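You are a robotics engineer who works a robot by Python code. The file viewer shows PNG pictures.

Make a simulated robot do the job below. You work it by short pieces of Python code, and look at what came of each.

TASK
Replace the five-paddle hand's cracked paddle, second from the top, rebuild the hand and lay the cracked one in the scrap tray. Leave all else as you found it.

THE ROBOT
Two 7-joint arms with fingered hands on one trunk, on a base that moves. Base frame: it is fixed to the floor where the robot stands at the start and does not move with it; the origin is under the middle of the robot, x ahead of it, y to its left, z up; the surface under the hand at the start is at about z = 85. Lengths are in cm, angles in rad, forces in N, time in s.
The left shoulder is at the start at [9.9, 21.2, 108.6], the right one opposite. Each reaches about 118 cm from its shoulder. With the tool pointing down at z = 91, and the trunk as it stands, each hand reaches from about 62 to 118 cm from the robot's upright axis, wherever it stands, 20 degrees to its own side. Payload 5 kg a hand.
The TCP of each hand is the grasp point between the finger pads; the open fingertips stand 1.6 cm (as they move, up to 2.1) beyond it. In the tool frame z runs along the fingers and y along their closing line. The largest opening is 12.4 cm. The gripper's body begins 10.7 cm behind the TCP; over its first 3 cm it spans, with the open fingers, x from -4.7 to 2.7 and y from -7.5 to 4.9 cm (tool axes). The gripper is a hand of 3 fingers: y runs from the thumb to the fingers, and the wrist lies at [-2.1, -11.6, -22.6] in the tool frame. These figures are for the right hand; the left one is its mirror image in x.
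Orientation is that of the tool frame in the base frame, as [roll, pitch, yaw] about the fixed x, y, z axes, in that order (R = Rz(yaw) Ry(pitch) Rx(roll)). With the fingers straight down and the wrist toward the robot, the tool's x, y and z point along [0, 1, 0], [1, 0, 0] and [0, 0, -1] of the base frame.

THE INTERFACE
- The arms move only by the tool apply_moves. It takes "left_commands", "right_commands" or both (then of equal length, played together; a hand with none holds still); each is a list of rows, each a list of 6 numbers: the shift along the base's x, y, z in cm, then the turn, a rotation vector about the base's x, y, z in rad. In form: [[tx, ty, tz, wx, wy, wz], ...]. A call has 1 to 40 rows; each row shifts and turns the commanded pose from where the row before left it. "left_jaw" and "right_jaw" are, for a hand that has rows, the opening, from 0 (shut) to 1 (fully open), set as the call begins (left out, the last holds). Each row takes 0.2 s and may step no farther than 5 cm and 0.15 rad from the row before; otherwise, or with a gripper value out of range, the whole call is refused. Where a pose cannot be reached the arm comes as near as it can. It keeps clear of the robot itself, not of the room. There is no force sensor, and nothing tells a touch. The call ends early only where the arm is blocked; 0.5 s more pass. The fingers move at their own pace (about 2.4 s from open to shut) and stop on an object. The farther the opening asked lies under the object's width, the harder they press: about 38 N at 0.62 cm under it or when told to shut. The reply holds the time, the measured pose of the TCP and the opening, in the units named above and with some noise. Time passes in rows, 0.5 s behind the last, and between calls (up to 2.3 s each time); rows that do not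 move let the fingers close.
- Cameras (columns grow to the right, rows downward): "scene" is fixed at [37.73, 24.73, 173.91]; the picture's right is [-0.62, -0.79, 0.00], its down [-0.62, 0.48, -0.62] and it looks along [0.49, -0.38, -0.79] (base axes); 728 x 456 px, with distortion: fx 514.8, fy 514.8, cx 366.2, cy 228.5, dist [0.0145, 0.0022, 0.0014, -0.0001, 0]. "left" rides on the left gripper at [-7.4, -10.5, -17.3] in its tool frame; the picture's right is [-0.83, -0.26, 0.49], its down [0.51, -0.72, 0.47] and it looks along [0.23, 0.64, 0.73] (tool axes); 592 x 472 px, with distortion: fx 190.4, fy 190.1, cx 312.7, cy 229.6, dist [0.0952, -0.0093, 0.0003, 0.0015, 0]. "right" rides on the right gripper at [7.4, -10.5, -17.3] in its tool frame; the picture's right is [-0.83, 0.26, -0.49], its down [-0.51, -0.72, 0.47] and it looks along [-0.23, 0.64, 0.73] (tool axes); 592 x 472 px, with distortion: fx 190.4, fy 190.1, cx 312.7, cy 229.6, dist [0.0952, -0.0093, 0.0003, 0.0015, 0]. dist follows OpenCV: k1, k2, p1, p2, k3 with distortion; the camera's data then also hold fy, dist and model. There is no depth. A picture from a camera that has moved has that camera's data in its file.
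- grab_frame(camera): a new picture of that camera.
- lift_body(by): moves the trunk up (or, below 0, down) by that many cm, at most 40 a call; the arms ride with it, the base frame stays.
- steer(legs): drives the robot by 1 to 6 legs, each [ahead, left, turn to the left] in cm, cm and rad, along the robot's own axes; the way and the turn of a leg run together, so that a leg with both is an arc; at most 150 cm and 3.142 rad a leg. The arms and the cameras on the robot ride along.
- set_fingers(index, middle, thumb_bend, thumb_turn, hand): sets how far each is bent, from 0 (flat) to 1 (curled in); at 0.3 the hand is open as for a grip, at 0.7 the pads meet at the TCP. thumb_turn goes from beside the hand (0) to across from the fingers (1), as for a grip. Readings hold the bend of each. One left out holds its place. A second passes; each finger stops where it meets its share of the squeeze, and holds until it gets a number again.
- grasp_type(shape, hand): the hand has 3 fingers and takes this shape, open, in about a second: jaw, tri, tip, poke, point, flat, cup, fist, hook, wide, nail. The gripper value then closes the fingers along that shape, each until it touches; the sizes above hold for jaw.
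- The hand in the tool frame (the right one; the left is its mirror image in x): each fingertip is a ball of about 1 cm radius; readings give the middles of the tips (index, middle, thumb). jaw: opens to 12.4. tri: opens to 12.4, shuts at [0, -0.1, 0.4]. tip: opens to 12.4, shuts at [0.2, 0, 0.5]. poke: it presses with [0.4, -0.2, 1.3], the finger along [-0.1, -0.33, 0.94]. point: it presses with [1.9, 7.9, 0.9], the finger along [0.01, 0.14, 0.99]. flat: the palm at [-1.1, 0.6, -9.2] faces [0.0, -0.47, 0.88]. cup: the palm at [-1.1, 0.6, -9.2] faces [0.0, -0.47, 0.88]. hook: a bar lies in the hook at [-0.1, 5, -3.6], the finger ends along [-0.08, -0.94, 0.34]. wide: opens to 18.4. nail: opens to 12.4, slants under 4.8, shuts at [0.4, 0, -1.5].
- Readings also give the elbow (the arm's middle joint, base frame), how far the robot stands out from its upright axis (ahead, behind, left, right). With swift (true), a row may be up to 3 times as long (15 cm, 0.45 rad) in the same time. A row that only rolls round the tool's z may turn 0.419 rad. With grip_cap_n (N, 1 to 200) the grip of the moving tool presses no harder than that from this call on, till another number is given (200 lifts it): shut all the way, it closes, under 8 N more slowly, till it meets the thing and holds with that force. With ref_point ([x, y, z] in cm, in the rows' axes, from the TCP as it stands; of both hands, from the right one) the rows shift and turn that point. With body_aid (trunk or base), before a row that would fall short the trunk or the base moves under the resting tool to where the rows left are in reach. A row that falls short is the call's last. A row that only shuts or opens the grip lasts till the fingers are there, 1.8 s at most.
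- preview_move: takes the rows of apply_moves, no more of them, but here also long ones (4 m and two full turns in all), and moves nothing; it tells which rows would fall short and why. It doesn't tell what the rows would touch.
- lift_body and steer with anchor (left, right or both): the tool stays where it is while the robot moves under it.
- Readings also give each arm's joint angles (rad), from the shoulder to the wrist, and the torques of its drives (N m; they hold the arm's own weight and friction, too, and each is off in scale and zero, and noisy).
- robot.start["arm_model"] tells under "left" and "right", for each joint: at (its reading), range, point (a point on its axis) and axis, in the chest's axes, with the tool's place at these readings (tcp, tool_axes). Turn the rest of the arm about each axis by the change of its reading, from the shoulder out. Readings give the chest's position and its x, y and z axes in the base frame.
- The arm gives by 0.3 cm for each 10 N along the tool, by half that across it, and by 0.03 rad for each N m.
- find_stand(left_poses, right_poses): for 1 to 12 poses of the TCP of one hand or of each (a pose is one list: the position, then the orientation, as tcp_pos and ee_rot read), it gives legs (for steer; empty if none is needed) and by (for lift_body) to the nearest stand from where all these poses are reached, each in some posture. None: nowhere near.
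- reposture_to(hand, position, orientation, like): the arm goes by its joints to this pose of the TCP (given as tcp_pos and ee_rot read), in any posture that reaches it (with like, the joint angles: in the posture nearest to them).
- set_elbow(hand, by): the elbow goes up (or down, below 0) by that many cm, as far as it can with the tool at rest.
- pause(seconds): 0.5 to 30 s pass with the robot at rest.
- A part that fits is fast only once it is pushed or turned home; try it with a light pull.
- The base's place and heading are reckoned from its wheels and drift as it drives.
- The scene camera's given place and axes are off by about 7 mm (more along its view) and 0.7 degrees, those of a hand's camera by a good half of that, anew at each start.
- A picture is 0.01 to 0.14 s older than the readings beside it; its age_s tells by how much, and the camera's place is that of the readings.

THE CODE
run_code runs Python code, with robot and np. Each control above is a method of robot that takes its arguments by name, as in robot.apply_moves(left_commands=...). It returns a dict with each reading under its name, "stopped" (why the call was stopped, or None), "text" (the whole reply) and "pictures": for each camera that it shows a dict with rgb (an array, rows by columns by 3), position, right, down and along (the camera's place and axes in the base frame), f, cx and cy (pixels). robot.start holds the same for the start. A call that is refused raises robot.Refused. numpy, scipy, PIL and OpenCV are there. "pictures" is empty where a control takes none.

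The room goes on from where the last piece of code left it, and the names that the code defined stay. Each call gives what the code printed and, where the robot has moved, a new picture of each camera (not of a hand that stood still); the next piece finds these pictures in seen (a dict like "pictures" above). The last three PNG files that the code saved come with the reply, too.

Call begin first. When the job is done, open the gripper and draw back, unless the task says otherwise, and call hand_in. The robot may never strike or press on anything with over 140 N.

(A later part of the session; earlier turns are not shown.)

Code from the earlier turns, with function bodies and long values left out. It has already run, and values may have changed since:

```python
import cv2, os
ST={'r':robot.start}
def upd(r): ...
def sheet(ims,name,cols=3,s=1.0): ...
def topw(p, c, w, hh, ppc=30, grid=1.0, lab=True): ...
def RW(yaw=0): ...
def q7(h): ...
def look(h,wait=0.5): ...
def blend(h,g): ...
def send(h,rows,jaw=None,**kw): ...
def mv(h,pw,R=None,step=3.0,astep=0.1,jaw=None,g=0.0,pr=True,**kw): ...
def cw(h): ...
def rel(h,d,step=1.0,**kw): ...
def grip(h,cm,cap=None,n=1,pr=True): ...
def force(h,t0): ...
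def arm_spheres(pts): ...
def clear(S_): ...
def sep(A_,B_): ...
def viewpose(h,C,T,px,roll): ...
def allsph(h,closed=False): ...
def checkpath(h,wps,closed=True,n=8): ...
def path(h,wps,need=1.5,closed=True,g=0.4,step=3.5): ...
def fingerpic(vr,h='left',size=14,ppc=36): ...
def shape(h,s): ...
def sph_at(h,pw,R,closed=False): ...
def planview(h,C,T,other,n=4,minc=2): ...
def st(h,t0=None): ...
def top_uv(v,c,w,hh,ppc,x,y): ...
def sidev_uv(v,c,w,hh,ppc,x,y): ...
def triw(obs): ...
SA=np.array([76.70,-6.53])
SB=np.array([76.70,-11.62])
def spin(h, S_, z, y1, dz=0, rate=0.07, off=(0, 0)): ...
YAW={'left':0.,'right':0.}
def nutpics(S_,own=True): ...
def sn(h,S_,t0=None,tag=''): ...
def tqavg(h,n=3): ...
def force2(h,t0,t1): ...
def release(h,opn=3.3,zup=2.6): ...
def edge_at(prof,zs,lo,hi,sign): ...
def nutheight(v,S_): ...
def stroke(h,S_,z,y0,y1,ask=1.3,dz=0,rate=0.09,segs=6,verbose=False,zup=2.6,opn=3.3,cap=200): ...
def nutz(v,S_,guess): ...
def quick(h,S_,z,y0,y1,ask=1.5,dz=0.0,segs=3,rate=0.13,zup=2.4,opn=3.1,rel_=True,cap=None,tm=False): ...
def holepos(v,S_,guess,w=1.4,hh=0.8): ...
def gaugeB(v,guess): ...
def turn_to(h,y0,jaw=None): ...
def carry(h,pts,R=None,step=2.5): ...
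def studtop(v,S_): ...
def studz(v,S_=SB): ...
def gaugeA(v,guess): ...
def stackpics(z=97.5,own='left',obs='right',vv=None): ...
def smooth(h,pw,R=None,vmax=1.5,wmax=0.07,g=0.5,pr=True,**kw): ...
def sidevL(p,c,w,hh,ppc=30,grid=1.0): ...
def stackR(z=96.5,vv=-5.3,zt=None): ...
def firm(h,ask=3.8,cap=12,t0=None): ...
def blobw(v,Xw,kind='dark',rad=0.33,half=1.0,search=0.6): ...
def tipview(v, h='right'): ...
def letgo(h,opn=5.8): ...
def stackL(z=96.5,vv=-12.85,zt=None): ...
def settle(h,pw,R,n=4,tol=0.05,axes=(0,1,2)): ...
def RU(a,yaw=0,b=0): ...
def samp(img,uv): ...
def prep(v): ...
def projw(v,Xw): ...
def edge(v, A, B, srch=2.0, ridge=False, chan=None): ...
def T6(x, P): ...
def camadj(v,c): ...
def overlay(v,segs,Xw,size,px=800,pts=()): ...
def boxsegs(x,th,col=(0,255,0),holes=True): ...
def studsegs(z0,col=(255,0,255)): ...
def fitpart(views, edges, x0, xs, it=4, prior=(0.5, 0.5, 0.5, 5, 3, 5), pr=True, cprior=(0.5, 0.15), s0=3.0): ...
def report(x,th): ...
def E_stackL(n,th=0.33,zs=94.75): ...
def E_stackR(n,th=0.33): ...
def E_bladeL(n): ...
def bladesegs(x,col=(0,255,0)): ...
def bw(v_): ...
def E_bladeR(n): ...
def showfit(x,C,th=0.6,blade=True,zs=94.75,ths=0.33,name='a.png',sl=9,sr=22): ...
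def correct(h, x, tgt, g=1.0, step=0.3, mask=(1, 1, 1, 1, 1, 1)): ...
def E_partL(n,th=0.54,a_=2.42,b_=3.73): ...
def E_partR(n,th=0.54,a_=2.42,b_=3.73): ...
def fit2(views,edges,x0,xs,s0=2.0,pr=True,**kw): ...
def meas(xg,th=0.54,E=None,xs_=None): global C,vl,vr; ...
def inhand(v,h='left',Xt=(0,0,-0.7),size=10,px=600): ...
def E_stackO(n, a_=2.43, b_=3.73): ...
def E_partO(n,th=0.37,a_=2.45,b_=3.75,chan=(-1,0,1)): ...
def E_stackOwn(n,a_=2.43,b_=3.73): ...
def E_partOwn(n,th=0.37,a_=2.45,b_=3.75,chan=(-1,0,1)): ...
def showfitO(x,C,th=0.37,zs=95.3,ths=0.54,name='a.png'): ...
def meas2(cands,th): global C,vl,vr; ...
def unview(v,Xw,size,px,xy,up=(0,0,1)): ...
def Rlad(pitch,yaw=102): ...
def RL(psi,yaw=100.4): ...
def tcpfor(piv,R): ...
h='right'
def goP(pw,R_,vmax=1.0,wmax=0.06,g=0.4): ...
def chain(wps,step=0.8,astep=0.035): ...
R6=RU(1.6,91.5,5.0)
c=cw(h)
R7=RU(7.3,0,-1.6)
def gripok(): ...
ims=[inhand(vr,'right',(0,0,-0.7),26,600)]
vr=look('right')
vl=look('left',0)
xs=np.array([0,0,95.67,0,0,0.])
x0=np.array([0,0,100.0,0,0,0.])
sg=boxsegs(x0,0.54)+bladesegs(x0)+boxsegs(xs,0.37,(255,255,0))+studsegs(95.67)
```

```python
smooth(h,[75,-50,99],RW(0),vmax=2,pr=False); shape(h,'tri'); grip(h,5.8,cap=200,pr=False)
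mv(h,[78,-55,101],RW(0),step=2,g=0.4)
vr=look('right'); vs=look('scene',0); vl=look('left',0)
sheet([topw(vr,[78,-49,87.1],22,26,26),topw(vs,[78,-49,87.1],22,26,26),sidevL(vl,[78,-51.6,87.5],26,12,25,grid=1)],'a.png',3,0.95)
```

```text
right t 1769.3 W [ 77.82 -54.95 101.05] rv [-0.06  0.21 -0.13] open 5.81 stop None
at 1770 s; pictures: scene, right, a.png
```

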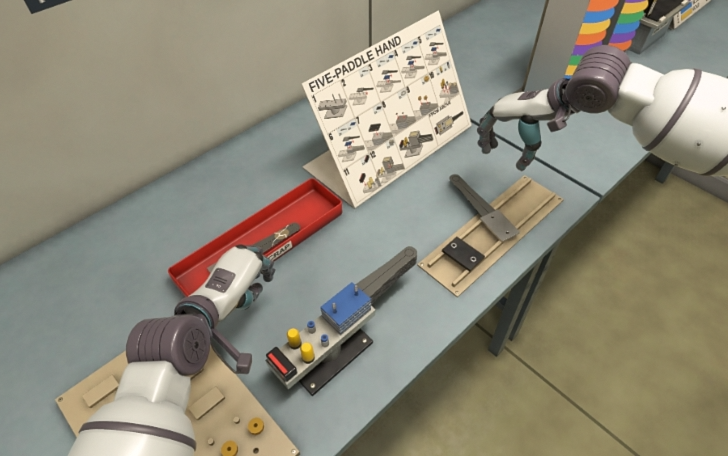

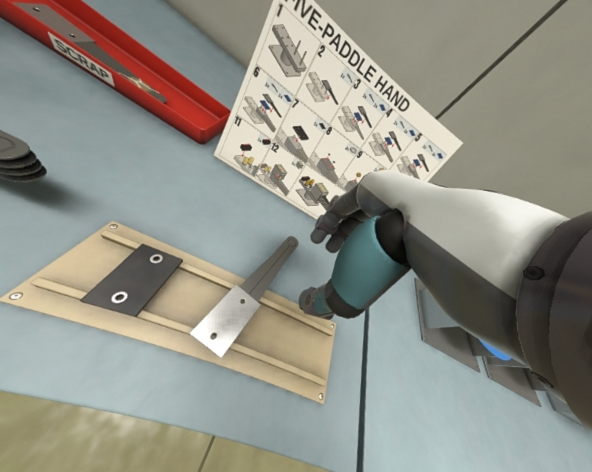

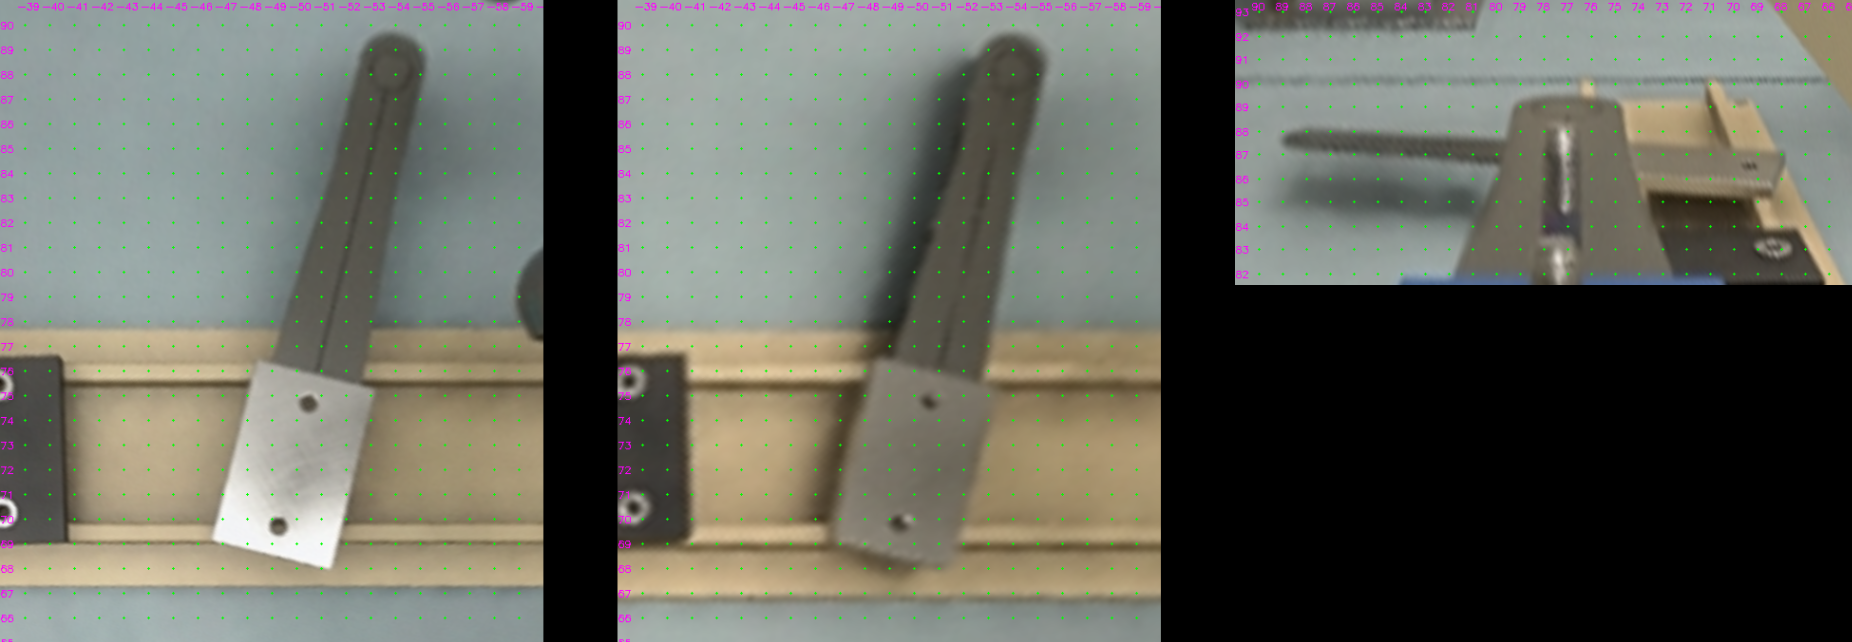

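```python
h='right'
smooth(h,[72.55,-49.95,95],RW(76.7),vmax=2,wmax=0.12,pr=False); YAW[h]=76.7
r=upd(robot.set_elbow(hand='right',by=12)); blend(h,0.3); print(q7(h))
mv(h,[72.55,-49.95,88.6],RW(76.7),step=1.5,g=0.4,pr=False); settle(h,[72.55,-49.95,88.5],RW(76.7),n=2); t0=tqavg(h,2)
rel(h,[0,0,-1.05],step=0.35,pr=False); upd(robot.pause(seconds=0.5)); st(h,t0)
grip(h,3.8,cap=4,pr=False); st(h,t0)
c=cw(h); mv(h,c,RW(90),astep=0.04,pr=False); YAW[h]=90; upd(robot.pause(seconds=0.5)); st(h,t0)
send(h,[[0]*6],grip_cap_n=2); grip(h,5.8,cap=200,pr=False)
vr=look('right'); ims=[topw(vr,[72.5,-50,87.2],12,12,46)]
rel(h,[0.75,0,0],step=0.4,pr=False); grip(h,3.8,cap=4,pr=False); st(h,t0)
rel(h,[-0.95,0,0],step=0.25,pr=False); upd(robot.pause(seconds=0.5)); st(h,t0)
send(h,[[0]*6],grip_cap_n=2); grip(h,5.8,cap=200,pr=False)
rel(h,[0,0,2],step=0.7,pr=False); mv(h,[73.5,-50,95],RW(90),step=1.5,g=0.4)
r=upd(robot.set_elbow(hand='right',by=8)); blend(h,0.3)
vr=look('right'); vl=look('left',0); ims+=[topw(vr,[72.5,-50,87.1],12,12,46),sidevL(vl,[78,-50,87.5],26,12,25,grid=1)]
sheet(ims,'a.png',3,0.95)
```

```text
[ 2.871  0.976 -2.429  1.368  2.628 -1.225 -1.415]
  t 1782.6 tcp [ 72.56 -49.88  87.37] open 5.83 tips [[72.27, -45.81, 86.95], [74.58, -46.32, 86.88], [71.67, -53.78, 87.0]] [ 1.1  0.3 -0.9]
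  t 1783.7 tcp [ 72.56 -49.89  87.35] open 4.7 tips [[71.99, -46.5, 86.9], [74.45, -47.03, 87.0], [71.76, -53.35, 87.04]] [ 1.7  0.5 -0.9]
  t 1786.0 tcp [ 72.48 -49.91  87.49] open 4.63 tips [[71.14, -46.73, 87.05], [73.66, -46.68, 87.14], [72.55, -53.37, 87.05]] [ 2.6  1.7 -2.5]
  t 1790.1 tcp [ 73.3  -49.89  87.44] open 4.72 tips [[72.09, -46.58, 86.94], [74.46, -46.6, 86.95], [73.25, -53.32, 87.17]] [ 2.4  1.7 -3.1]
  t 1791.8 tcp [ 72.46 -49.76  87.39] open 4.73 tips [[71.14, -46.6, 86.93], [73.62, -46.48, 86.9], [72.47, -53.29, 87.03]] [ 1.6  0.8 -2.9]
right t 1796.3 W [ 73.51 -49.86  95.2 ] rv [ 0.03 -0.12 90.18] open 5.71 stop None
at 1798 s; pictures: scene, right, a.png
```

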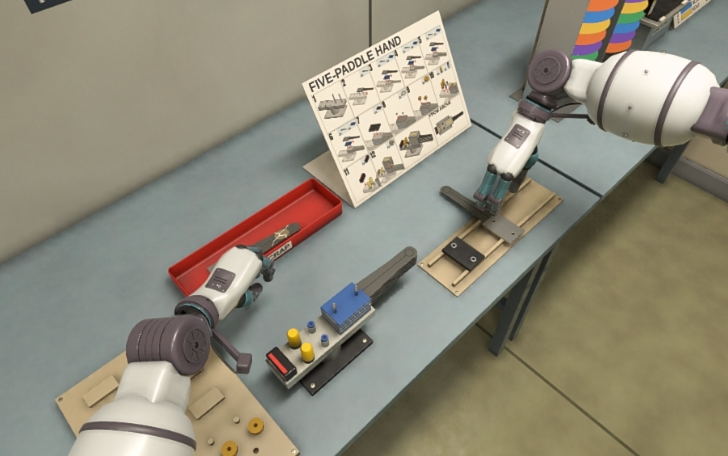

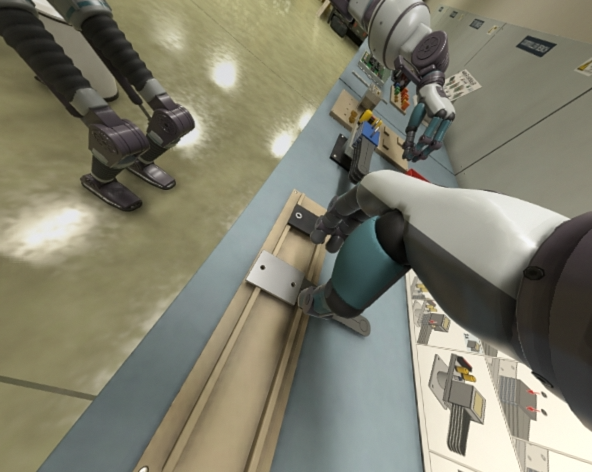

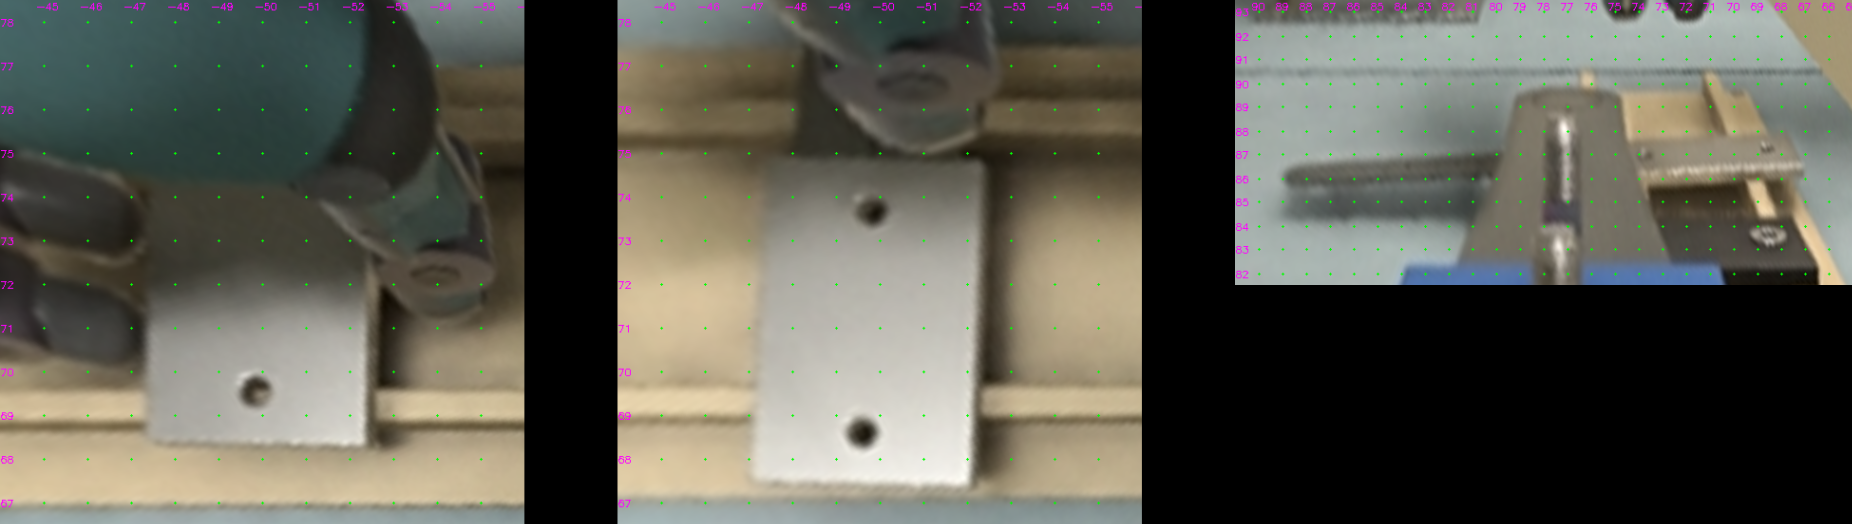

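```python
R8=RU(1.4,88.3,3.0); TPG=np.array([73.27,-49.72])
mv(h,[*TPG,88.2],R8,step=1.5,g=0.4,pr=False); settle(h,[*TPG,88.0],R8,n=3); t0=tqavg(h,2); st(h,t0)
c=cw(h); mv(h,[c[0],c[1],c[2]-0.9],R8,step=0.3,pr=False); settle(h,[*TPG,87.08],R8); st(h,t0)
vr=look('right',0); ims=[topw(vr,[72.5,-50,87.1],12,12,46)]
firm(h,3.6,12,t0)
send(h,[[0]*6]*2,grip_cap_n=20); upd(robot.pause(seconds=0.5)); st(h,t0)
vr=look('right',0); ims.append(topw(vr,[72.5,-50,87.1],12,12,46)); IH=[vr]
if ST['r']['right_opening']>4.2:
    rel(h,[0,0,1.5],step=0.25,pr=False); upd(robot.pause(seconds=0.5)); st(h,t0)
vr=look('right',0); vl=look('left',0); IH.append(vr)
def rawc(v,s=4): return cv2.resize(v['rgb'][205:345,255:440],None,fx=s,fy=s,interpolation=cv2.INTER_CUBIC)
sheet(ims+[sidevL(vl,[78,-50,88.5],24,12,23,grid=1)],'a.png',3); sheet([rawc(v) for v in IH],'b.png',2)
```

```text
t 1805.1 tcp [ 73.34 -49.9   87.97] open 5.71 tips [[72.23, -46.1, 87.65], [74.57, -46.13, 87.49], [73.24, -53.91, 87.51]] [-0.3  0.   0.2]
  t 1810.7 tcp [ 73.26 -49.72  87.3 ] open 5.74 tips [[72.17, -45.92, 86.95], [74.57, -45.84, 86.81], [73.1, -53.58, 86.95]] [ 1.4 -1.3  9.4]
  t 1811.4 tcp [ 73.18 -49.75  87.18] open 4.64 tips [[72.06, -46.62, 86.74], [74.44, -46.65, 86.59], [72.93, -53.4, 86.65]] [-0.3 -1.9  9.8]
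  t 1812.6 tcp [ 73.17 -49.74  87.13] open 4.48 tips [[72.11, -46.73, 86.71], [74.59, -46.81, 86.7], [73.07, -53.38, 86.79]] [-0.2 -1.9  9.4]
  t 1813.7 tcp [ 73.22 -49.89  87.08] open 4.41 tips [[72.05, -46.91, 86.71], [74.54, -46.96, 86.7], [73.07, -53.52, 86.74]] [ 0.3 -2.1  8.4]
  t 1815.8 tcp [ 73.36 -49.87  88.09] open 4.28 tips [[72.19, -46.89, 87.75], [74.6, -47.04, 87.54], [73.25, -53.38, 87.72]] [-0.5 -0.7 -0.7]
at 1816 s; pictures: scene, right, a.png, b.png
```

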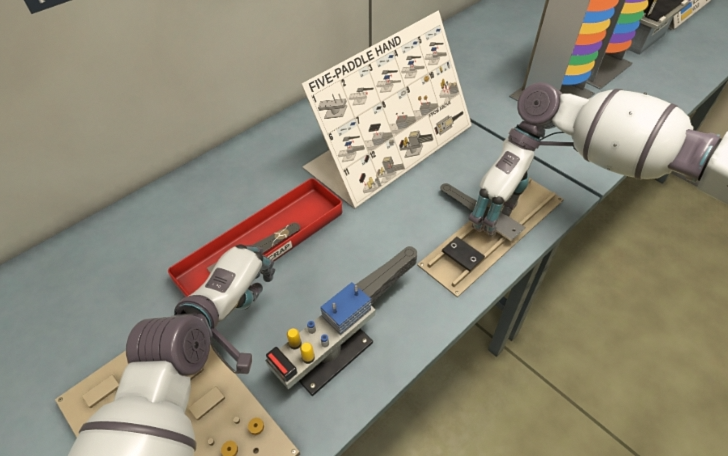

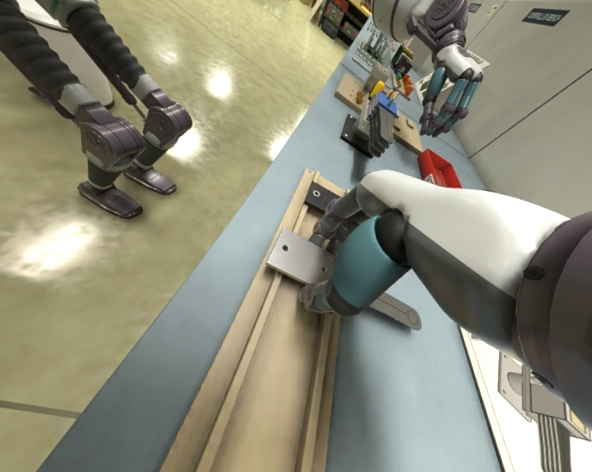

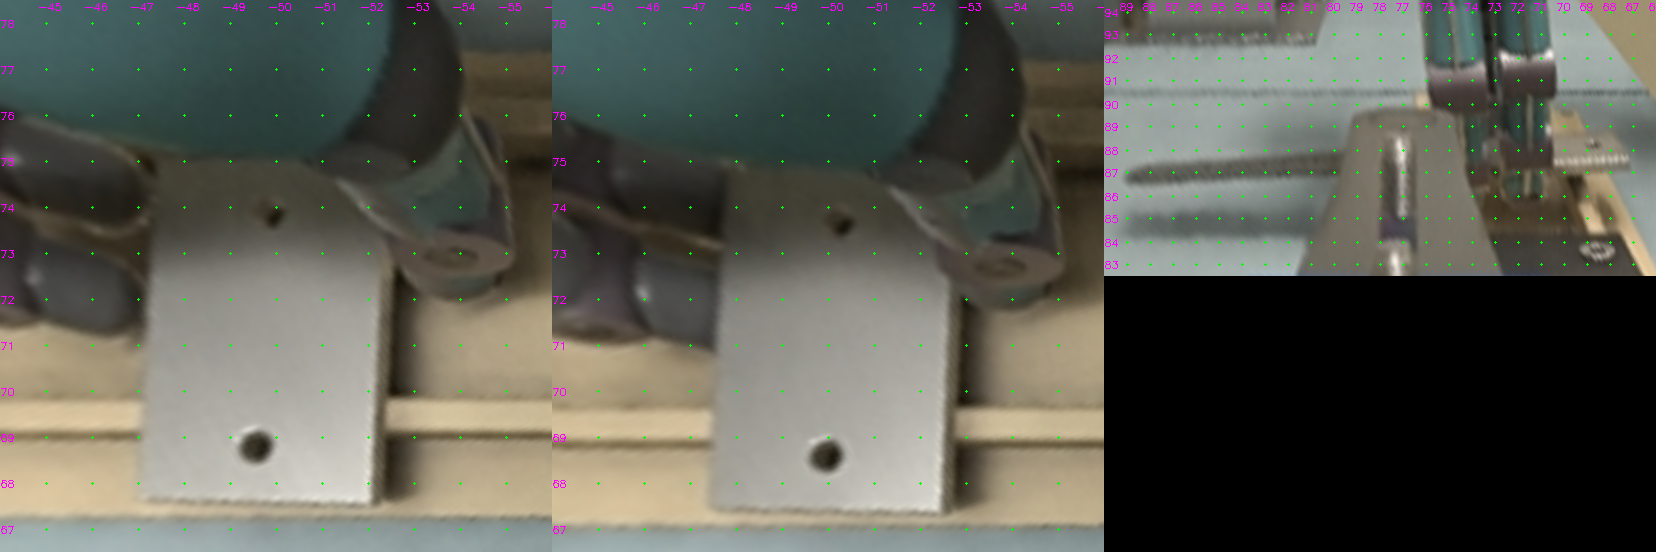

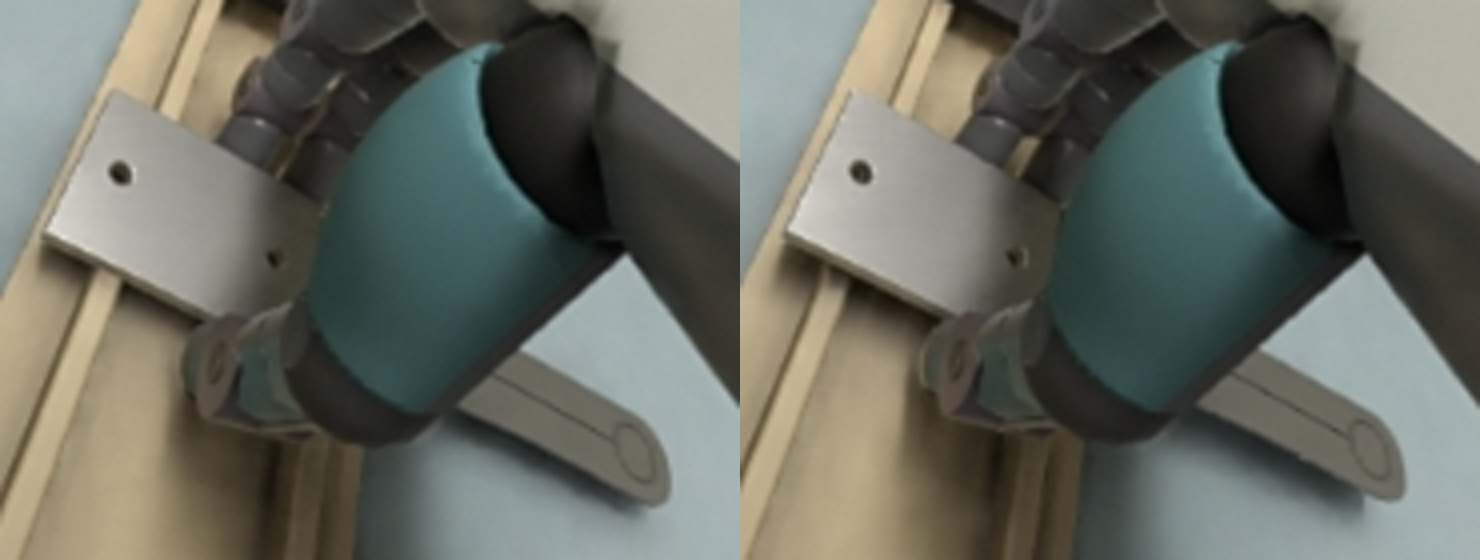

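```python
c=cw(h)
smooth(h,c+[0,-5,0.6],RU(1.4,70,3.0),vmax=2.0,wmax=0.09,pr=False); st(h)
smooth(h,c+[0,-1,2.0],RU(1.4,92,3.0),vmax=2.0,wmax=0.09,pr=False); st(h)
smooth(h,c+[0,-4,0.3],RU(1.4,88,3.0),vmax=2.0,wmax=0.09,pr=False); upd(robot.pause(seconds=2)); st(h); print(ST['r']['right_fingertips'])
vr=look('right',0); vl=look('left',0); IH.append(vr)
sheet([rawc(v) for v in IH[1:]],'b.png',2)
```

```text
t 1817.9 tcp [ 73.19 -54.73  88.68] open 4.31 tips [[72.99, -51.53, 88.29], [75.24, -52.42, 88.08], [72.0, -58.04, 88.37]] 
  t 1820.1 tcp [ 73.19 -50.8   89.93] open 4.32 tips [[71.83, -47.89, 89.6], [74.24, -47.89, 89.39], [73.31, -54.31, 89.55]] 
  t 1823.6 tcp [ 73.3  -53.85  88.32] open 4.32 tips [[72.13, -50.86, 87.99], [74.54, -51.01, 87.78], [73.2, -57.36, 87.94]] 
[[1.24, 2.94, 0.47], [-1.18, 2.86, 0.55], [-0.02, -3.52, 0.29]]
at 1824 s; pictures: scene, right, b.png
```

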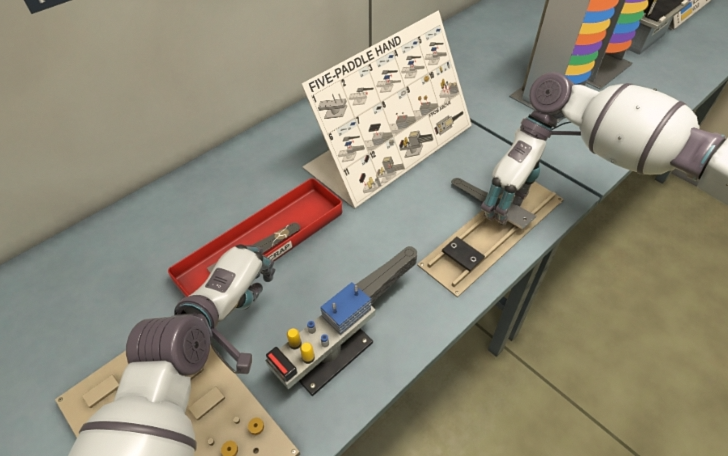

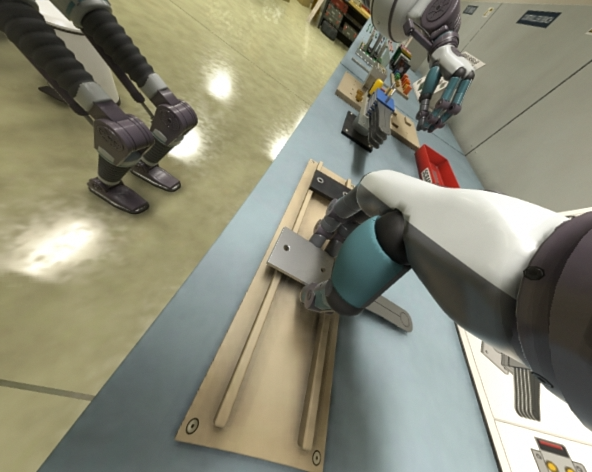

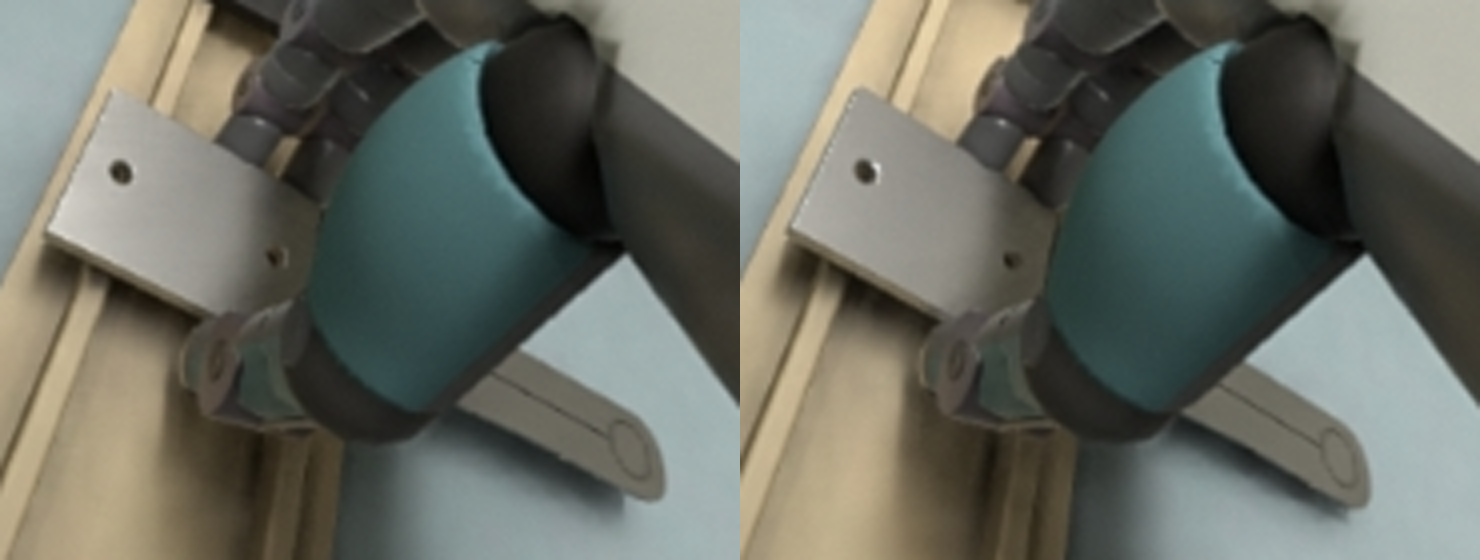

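```python
send(h,[[0]*6]*2,grip_cap_n=30); upd(robot.pause(seconds=0.5)); st(h); IH=[look('right',0)]
if ST['r']['right_opening']>3.95:
    smooth(h,c+[0,-5,1.2],RU(1.4,70,1.0),vmax=2.0,wmax=0.09,pr=False); st(h)
    smooth(h,c+[0,-1,2.0],RU(1.4,92,1.0),vmax=2.0,wmax=0.09,pr=False); st(h)
    smooth(h,c+[0,-4,0.8],RU(1.4,88,1.0),vmax=2.0,wmax=0.09,pr=False); upd(robot.pause(seconds=1)); st(h); print(ST['r']['right_fingertips'])
vr=look('right',0); vl=look('left',0); IH.append(vr)
sheet([rawc(v) for v in IH],'b.png',2); sheet([sidevL(vl,[78,-54,88.5],24,12,30,grid=1)],'a.png',1)
```

```text
t 1824.8 tcp [ 73.3  -53.85  88.32] open 4.01 tips [[72.13, -50.86, 87.99], [74.54, -51.01, 87.78], [73.2, -57.36, 87.94]] 
  t 1827.0 tcp [ 73.07 -54.84  89.3 ] open 4.03 tips [[72.91, -51.64, 88.92], [75.35, -52.48, 88.86], [71.95, -58.11, 88.78]] 
  t 1829.6 tcp [ 73.18 -50.75  90.26] open 4.03 tips [[71.84, -47.84, 89.89], [74.42, -47.71, 89.86], [73.41, -54.14, 89.87]] 
  t 1832.2 tcp [ 73.38 -53.83  88.99] open 4.03 tips [[72.23, -50.84, 88.62], [74.81, -50.88, 88.59], [73.37, -57.24, 88.6]] 
[[1.24, 2.94, 0.47], [-1.34, 2.99, 0.46], [-0.12, -3.41, 0.29]]
at 1832 s; pictures: scene, right, b.png, a.png
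```

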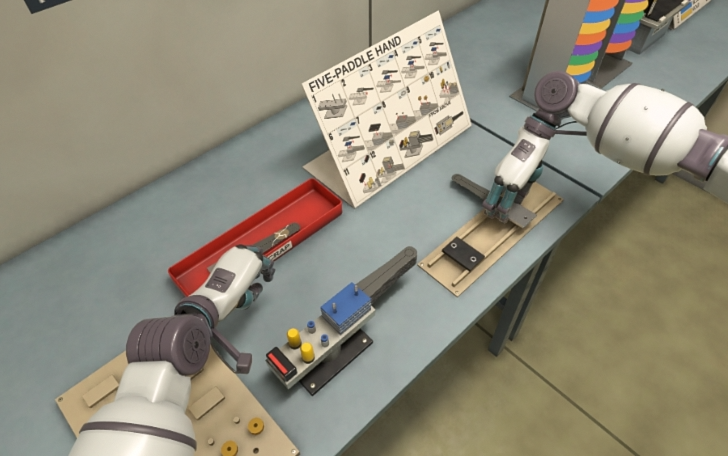

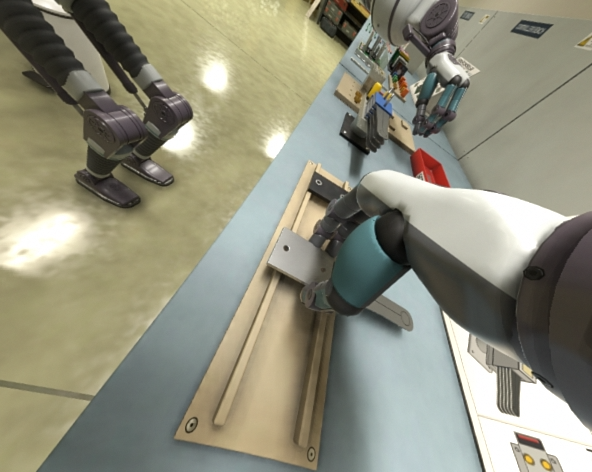

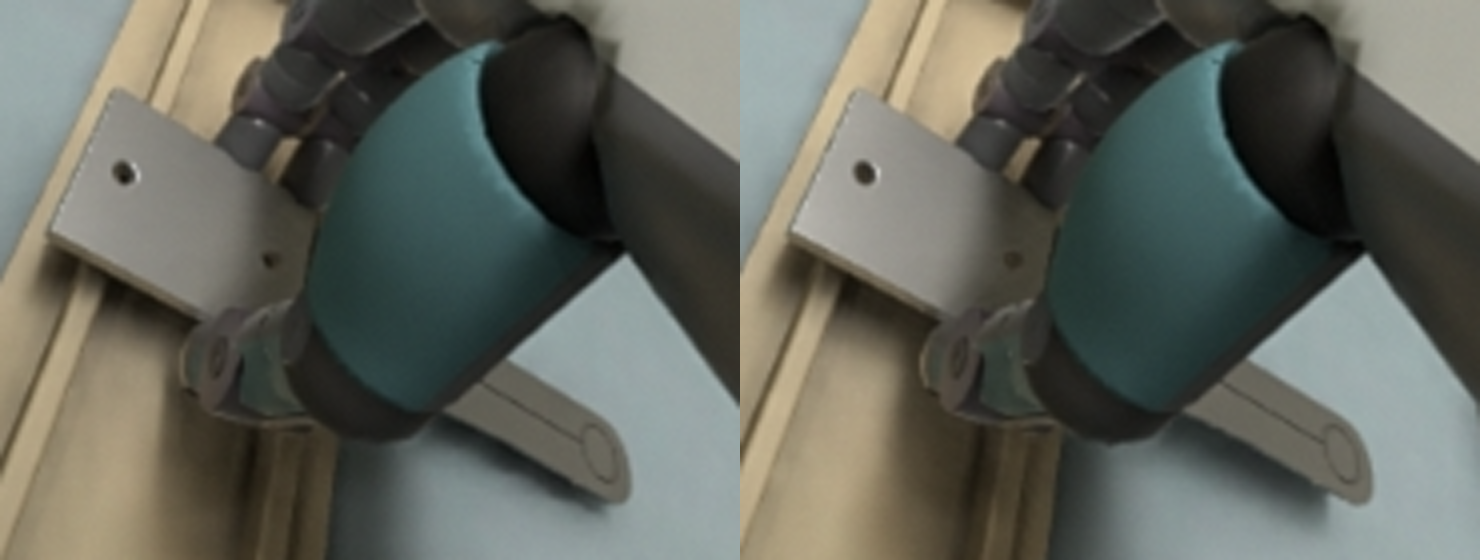

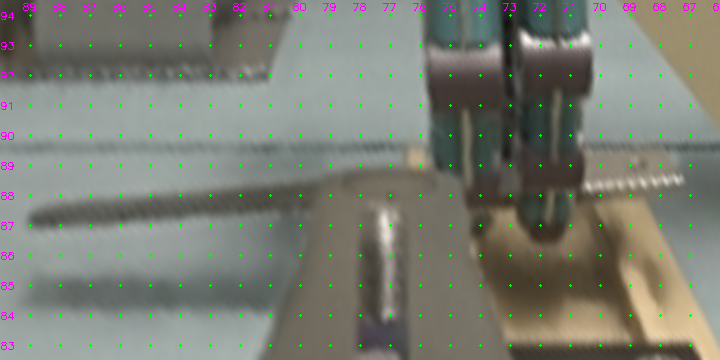

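```python
R9=RU(-4.5,0,-1.4)
def gripok():
    T=np.array(ST['r']['right_fingertips']); return ST['r']['right_opening']>3.9 and abs(T[0,1]-T[1,1])<0.35 and not ST['r']['stopped']
smooth(h,[74,-52,91],RU(1.4,60,-3.0),vmax=1.0,wmax=0.06,pr=False); st(h)
if gripok(): smooth(h,[76,-48,93],R9,vmax=1.0,wmax=0.06,pr=False); YAW[h]=0; st(h); IH.append(look('right',0))
if gripok(): smooth(h,[76.5,-38,101],R9,vmax=1.2,pr=False); st(h); IH.append(look('right',0))
if gripok(): smooth(h,[76.9,-11.2,101.3],R9,vmax=1.8,pr=False); st(h)
if gripok(): smooth(h,[76.9,-11.2,99.9],R9,vmax=0.5,pr=False); st(h)
vr=look('right'); vl=look('left',0); IH.append(vr)
x0=np.array([0,0,99.9,0,0,0.])
sg=boxsegs(x0,0.54)+bladesegs(x0)+boxsegs(xs,0.37,(255,255,0))+studsegs(95.67)
sheet([overlay(vl,sg,[76.7,-6,98.2],9,900),overlay(vr,sg,[76.7,-11.5,98.5],20,900)],'a.png',2); sheet([rawc(v,3) for v in IH[-3:]],'b.png',3)
```

```text
t 1835.6 tcp [ 74.01 -51.81  91.06] open 4.05 tips [[74.48, -48.53, 90.62], [76.49, -49.8, 90.73], [72.21, -54.67, 90.61]] 
  t 1842.0 tcp [ 76.06 -47.95  93.07] open 4.02 tips [[79.0, -46.77, 92.53], [79.04, -49.11, 92.73], [72.68, -47.95, 92.55]] 
  t 1846.1 tcp [ 76.55 -37.88 101.04] open 4.01 tips [[79.49, -36.7, 100.5], [79.52, -39.04, 100.7], [73.07, -37.95, 100.51]] 
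  t 1851.4 tcp [ 76.75 -11.3  101.18] open 4.0 tips [[79.69, -10.12, 100.63], [79.72, -12.46, 100.84], [73.33, -11.28, 100.69]] 
  t 1853.1 tcp [ 76.87 -11.14  99.81] open 4.0 tips [[79.81, -9.96, 99.26], [79.84, -12.3, 99.47], [73.45, -11.12, 99.32]]
at 1854 s; pictures: scene, right, a.png, b.png
```

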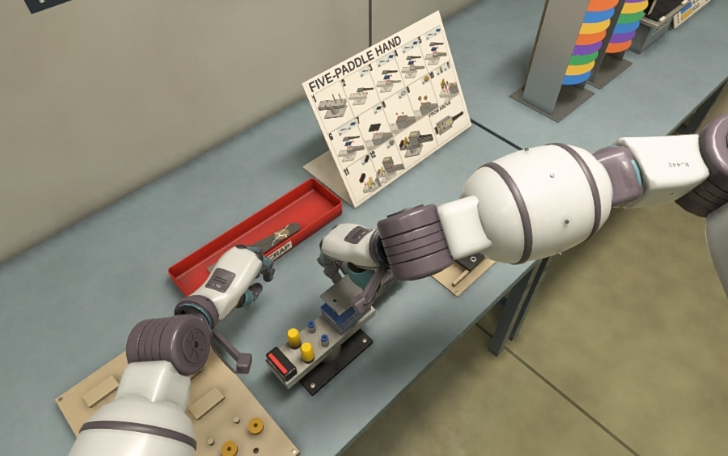

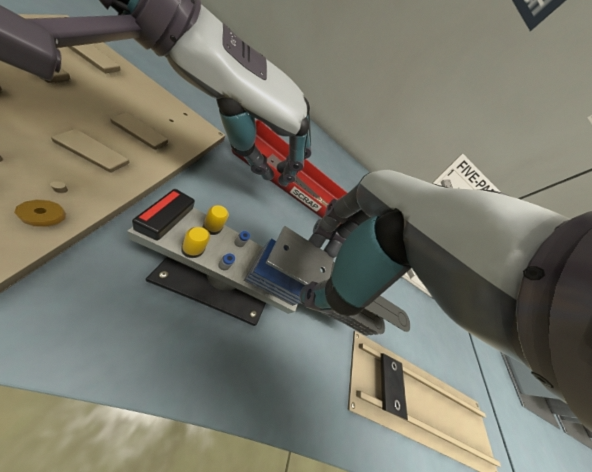

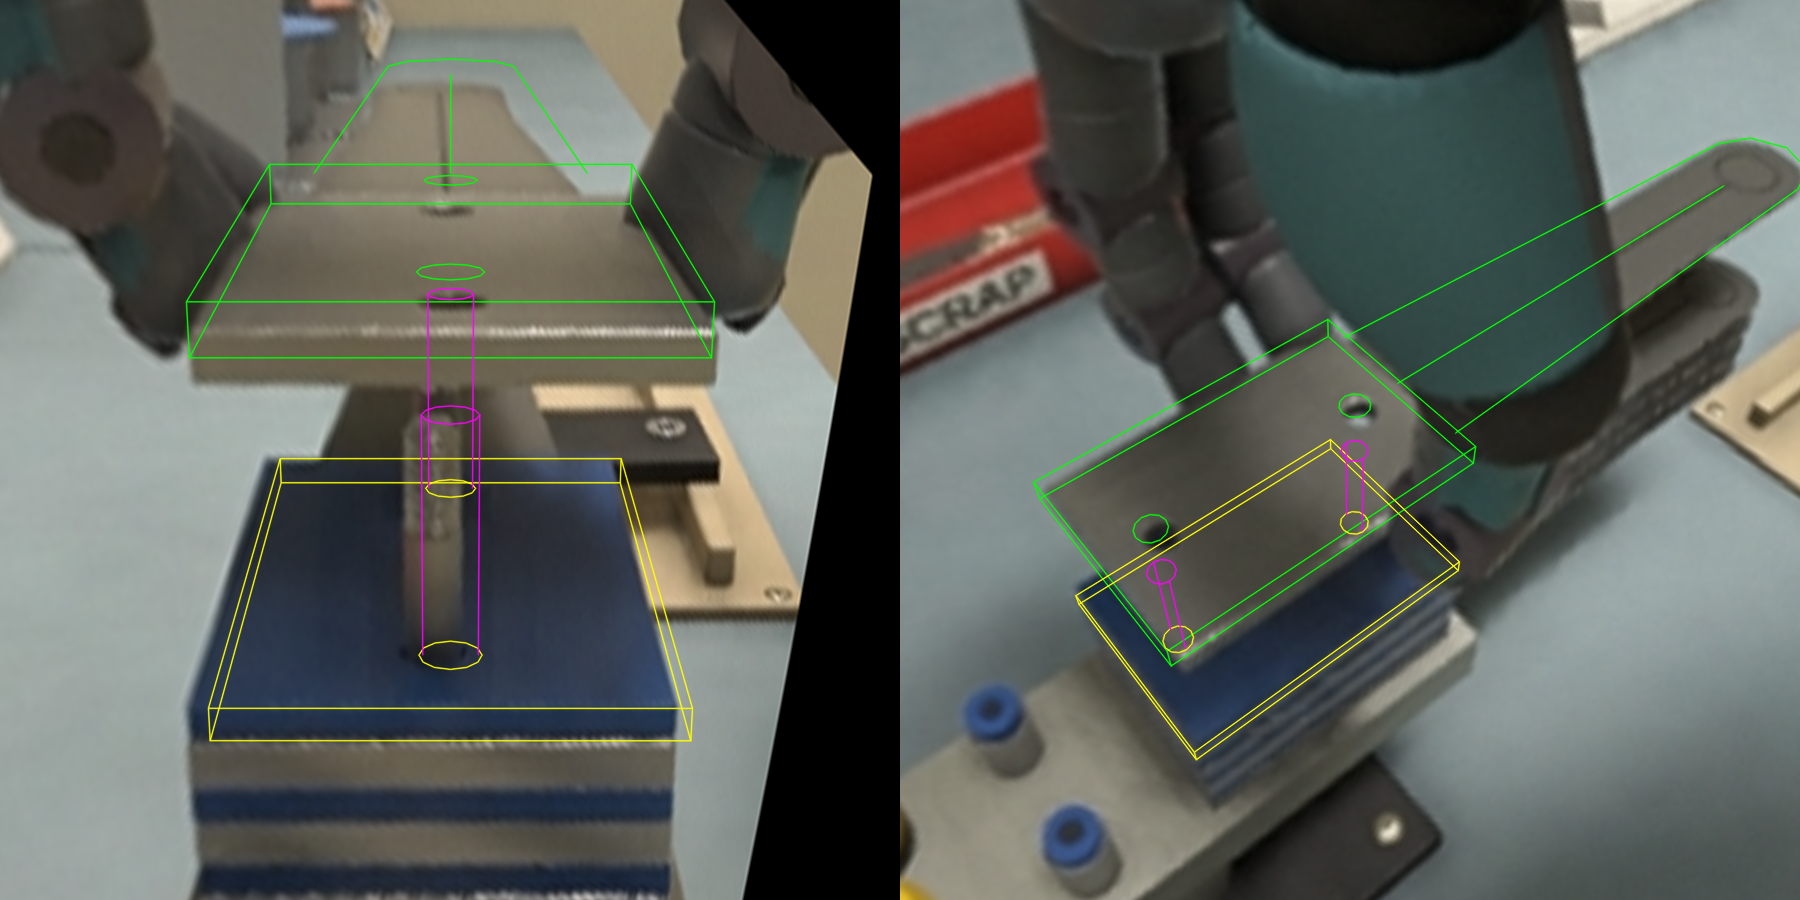

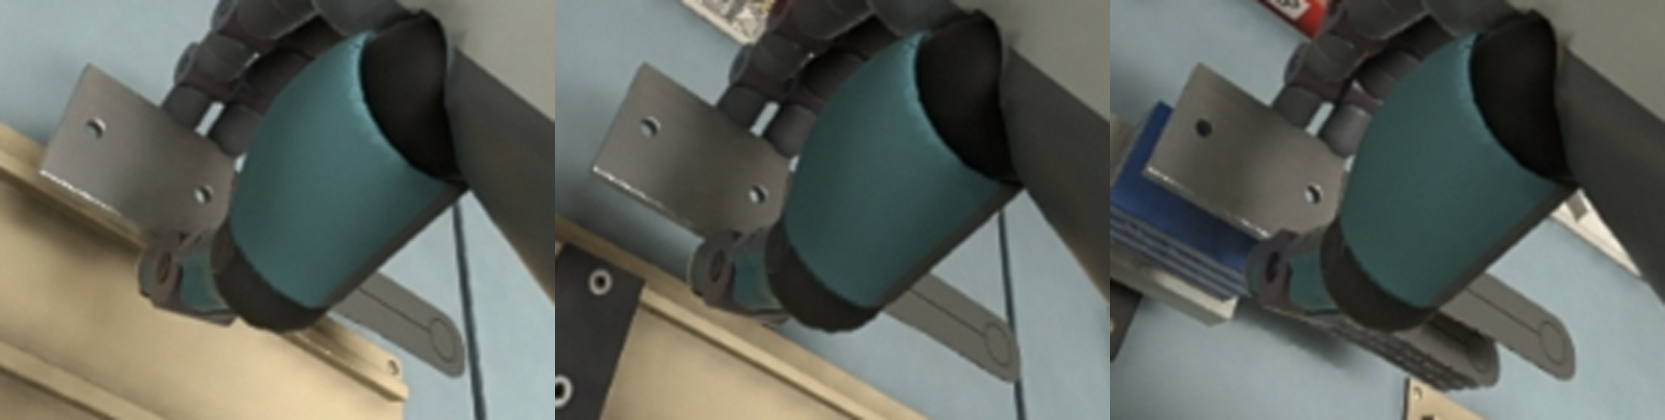

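```python
EE=E_stackL('l',0.37)+E_partL('l')+E_bladeL('l')+E_stackR('r',0.37)+E_partR('r')+E_bladeR('r')
x,C=fit2({'l':vl,'r':vr},EE,np.array([-0.17,-0.05,99.62,0.6,0,0.5]),xs); report(x,0.54); showfit(x,C,0.54,zs=95.67,ths=0.37,sr=18)
```

```text
x [-0.2   0.04 99.53  0.4  -0.84  0.59] sd [0.01 0.03 0.01 0.17 0.29 0.13]
 res px [('lp', -0.6), ('lp', -0.4), ('lp', 0.4), ('lp', 0.4), ('lp', -0.4), ('lp', -0.6), ('lp', 0.4), ('rp', 0.4), ('rp', -0.5), ('rp', 0.9)]
 hole bottoms: A d=(-0.22,0.04) z=99.01   B d=(-0.17,0.04) z=98.97   pitch 0.4 roll -0.8 yaw 0.6
at 1854 s; pictures: a.png
```

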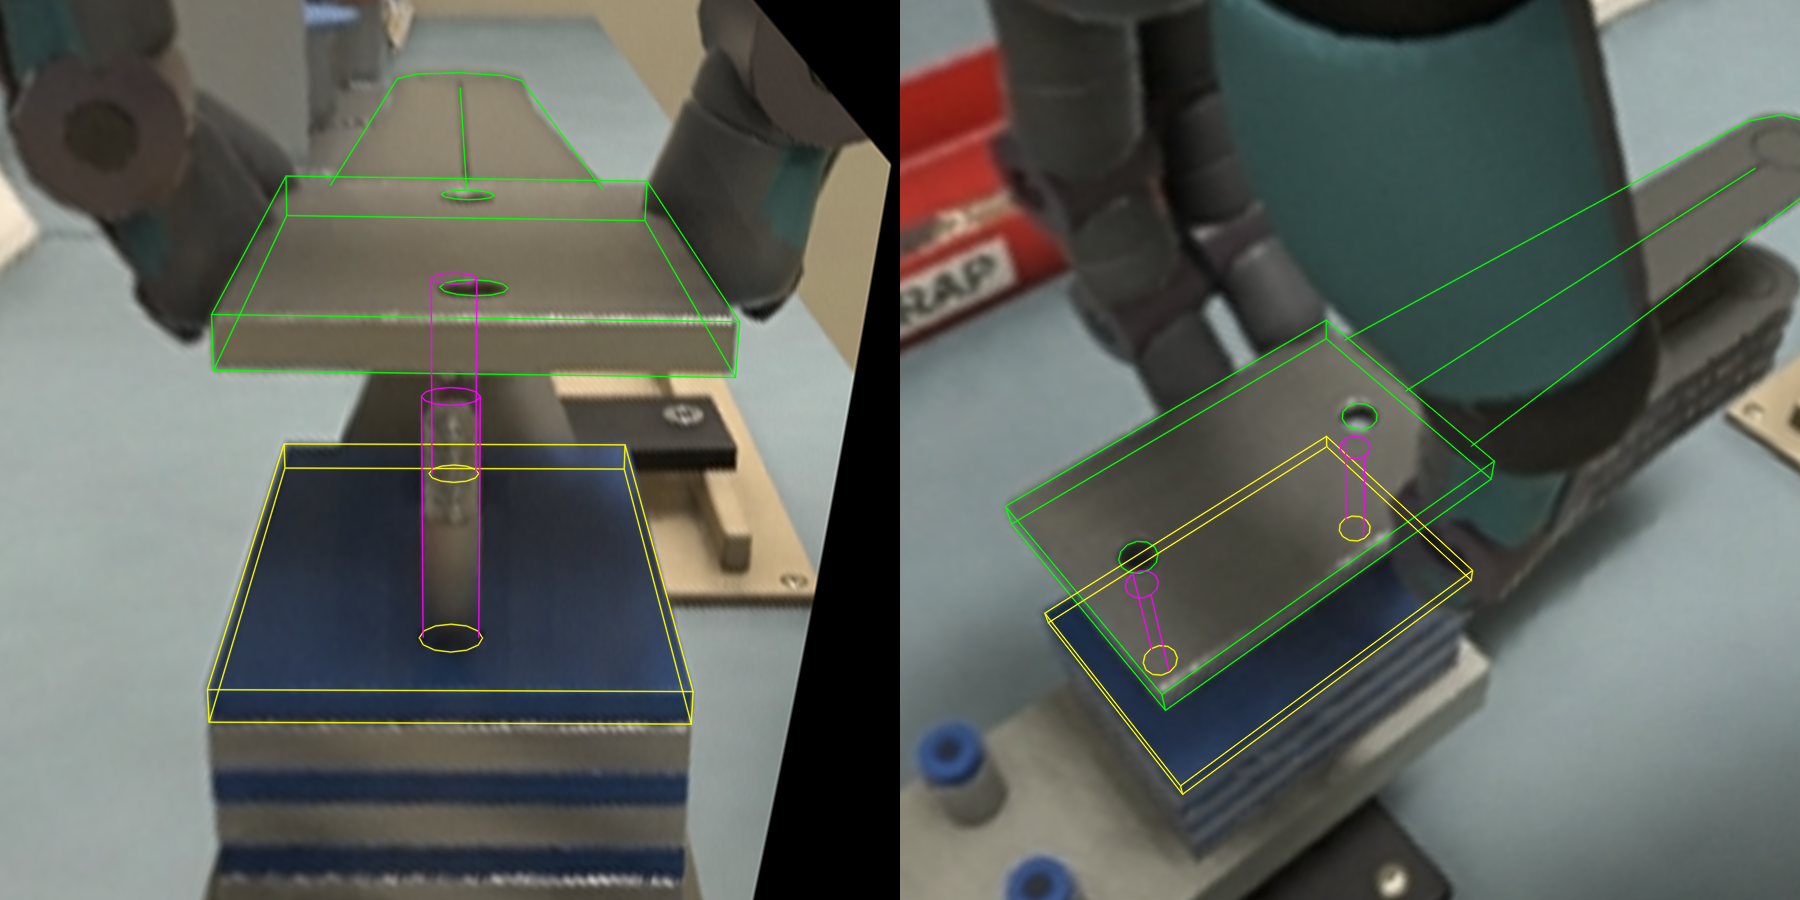

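```python
h='right'; t0=tqavg(h,2)
def cands(xg): return [xg,xg+np.array([0,0,0.1,2.5,0,0]),xg+np.array([0,0,0.1,-2.5,0,0])]
for k in range(4):
    xg=correct(h,x,[0.02,0.02,99.15,0,-0.5,0],g=1.0 if k==0 else 0.7,mask=(1,1,1,1,0,1) if k==0 else (1,1,0.5,0,0,1)); st(h,t0); x=meas2([xg],0.54)
    H=T6(x,[[0,2.545,-.54],[0,-2.545,-.54]]); e_=max(np.linalg.norm(H[0,:2]-SA-0.02),np.linalg.norm(H[1,:2]-SB-0.02))
    if e_<0.06: break
showfit(x,C,0.54,zs=95.67,ths=0.37,sr=18)
```

```text
t 1855.8 tcp [ 77.01 -11.25  99.48] open 4.0 tips [[79.97, -10.11, 98.95], [79.97, -12.45, 99.17], [73.6, -11.2, 98.96]] [ 0.  -0.3 -0.6]
 score 0.96 hole bottoms: A d=(0.07,0.07) z=98.61   B d=(0.06,0.07) z=98.62   pitch -0.1 roll -1.0 yaw -0.1
  t 1857.3 tcp [ 76.98 -11.24  99.5 ] open 4.0 tips [[79.94, -10.1, 98.97], [79.94, -12.44, 99.19], [73.57, -11.18, 98.98]] [-0.3 -0.  -0.3]
 score 0.93 hole bottoms: A d=(0.02,-0.01) z=98.65   B d=(0.00,-0.01) z=98.65   pitch -0.0 roll -1.1 yaw -0.1
at 1858 s; pictures: scene, right, a.png
```

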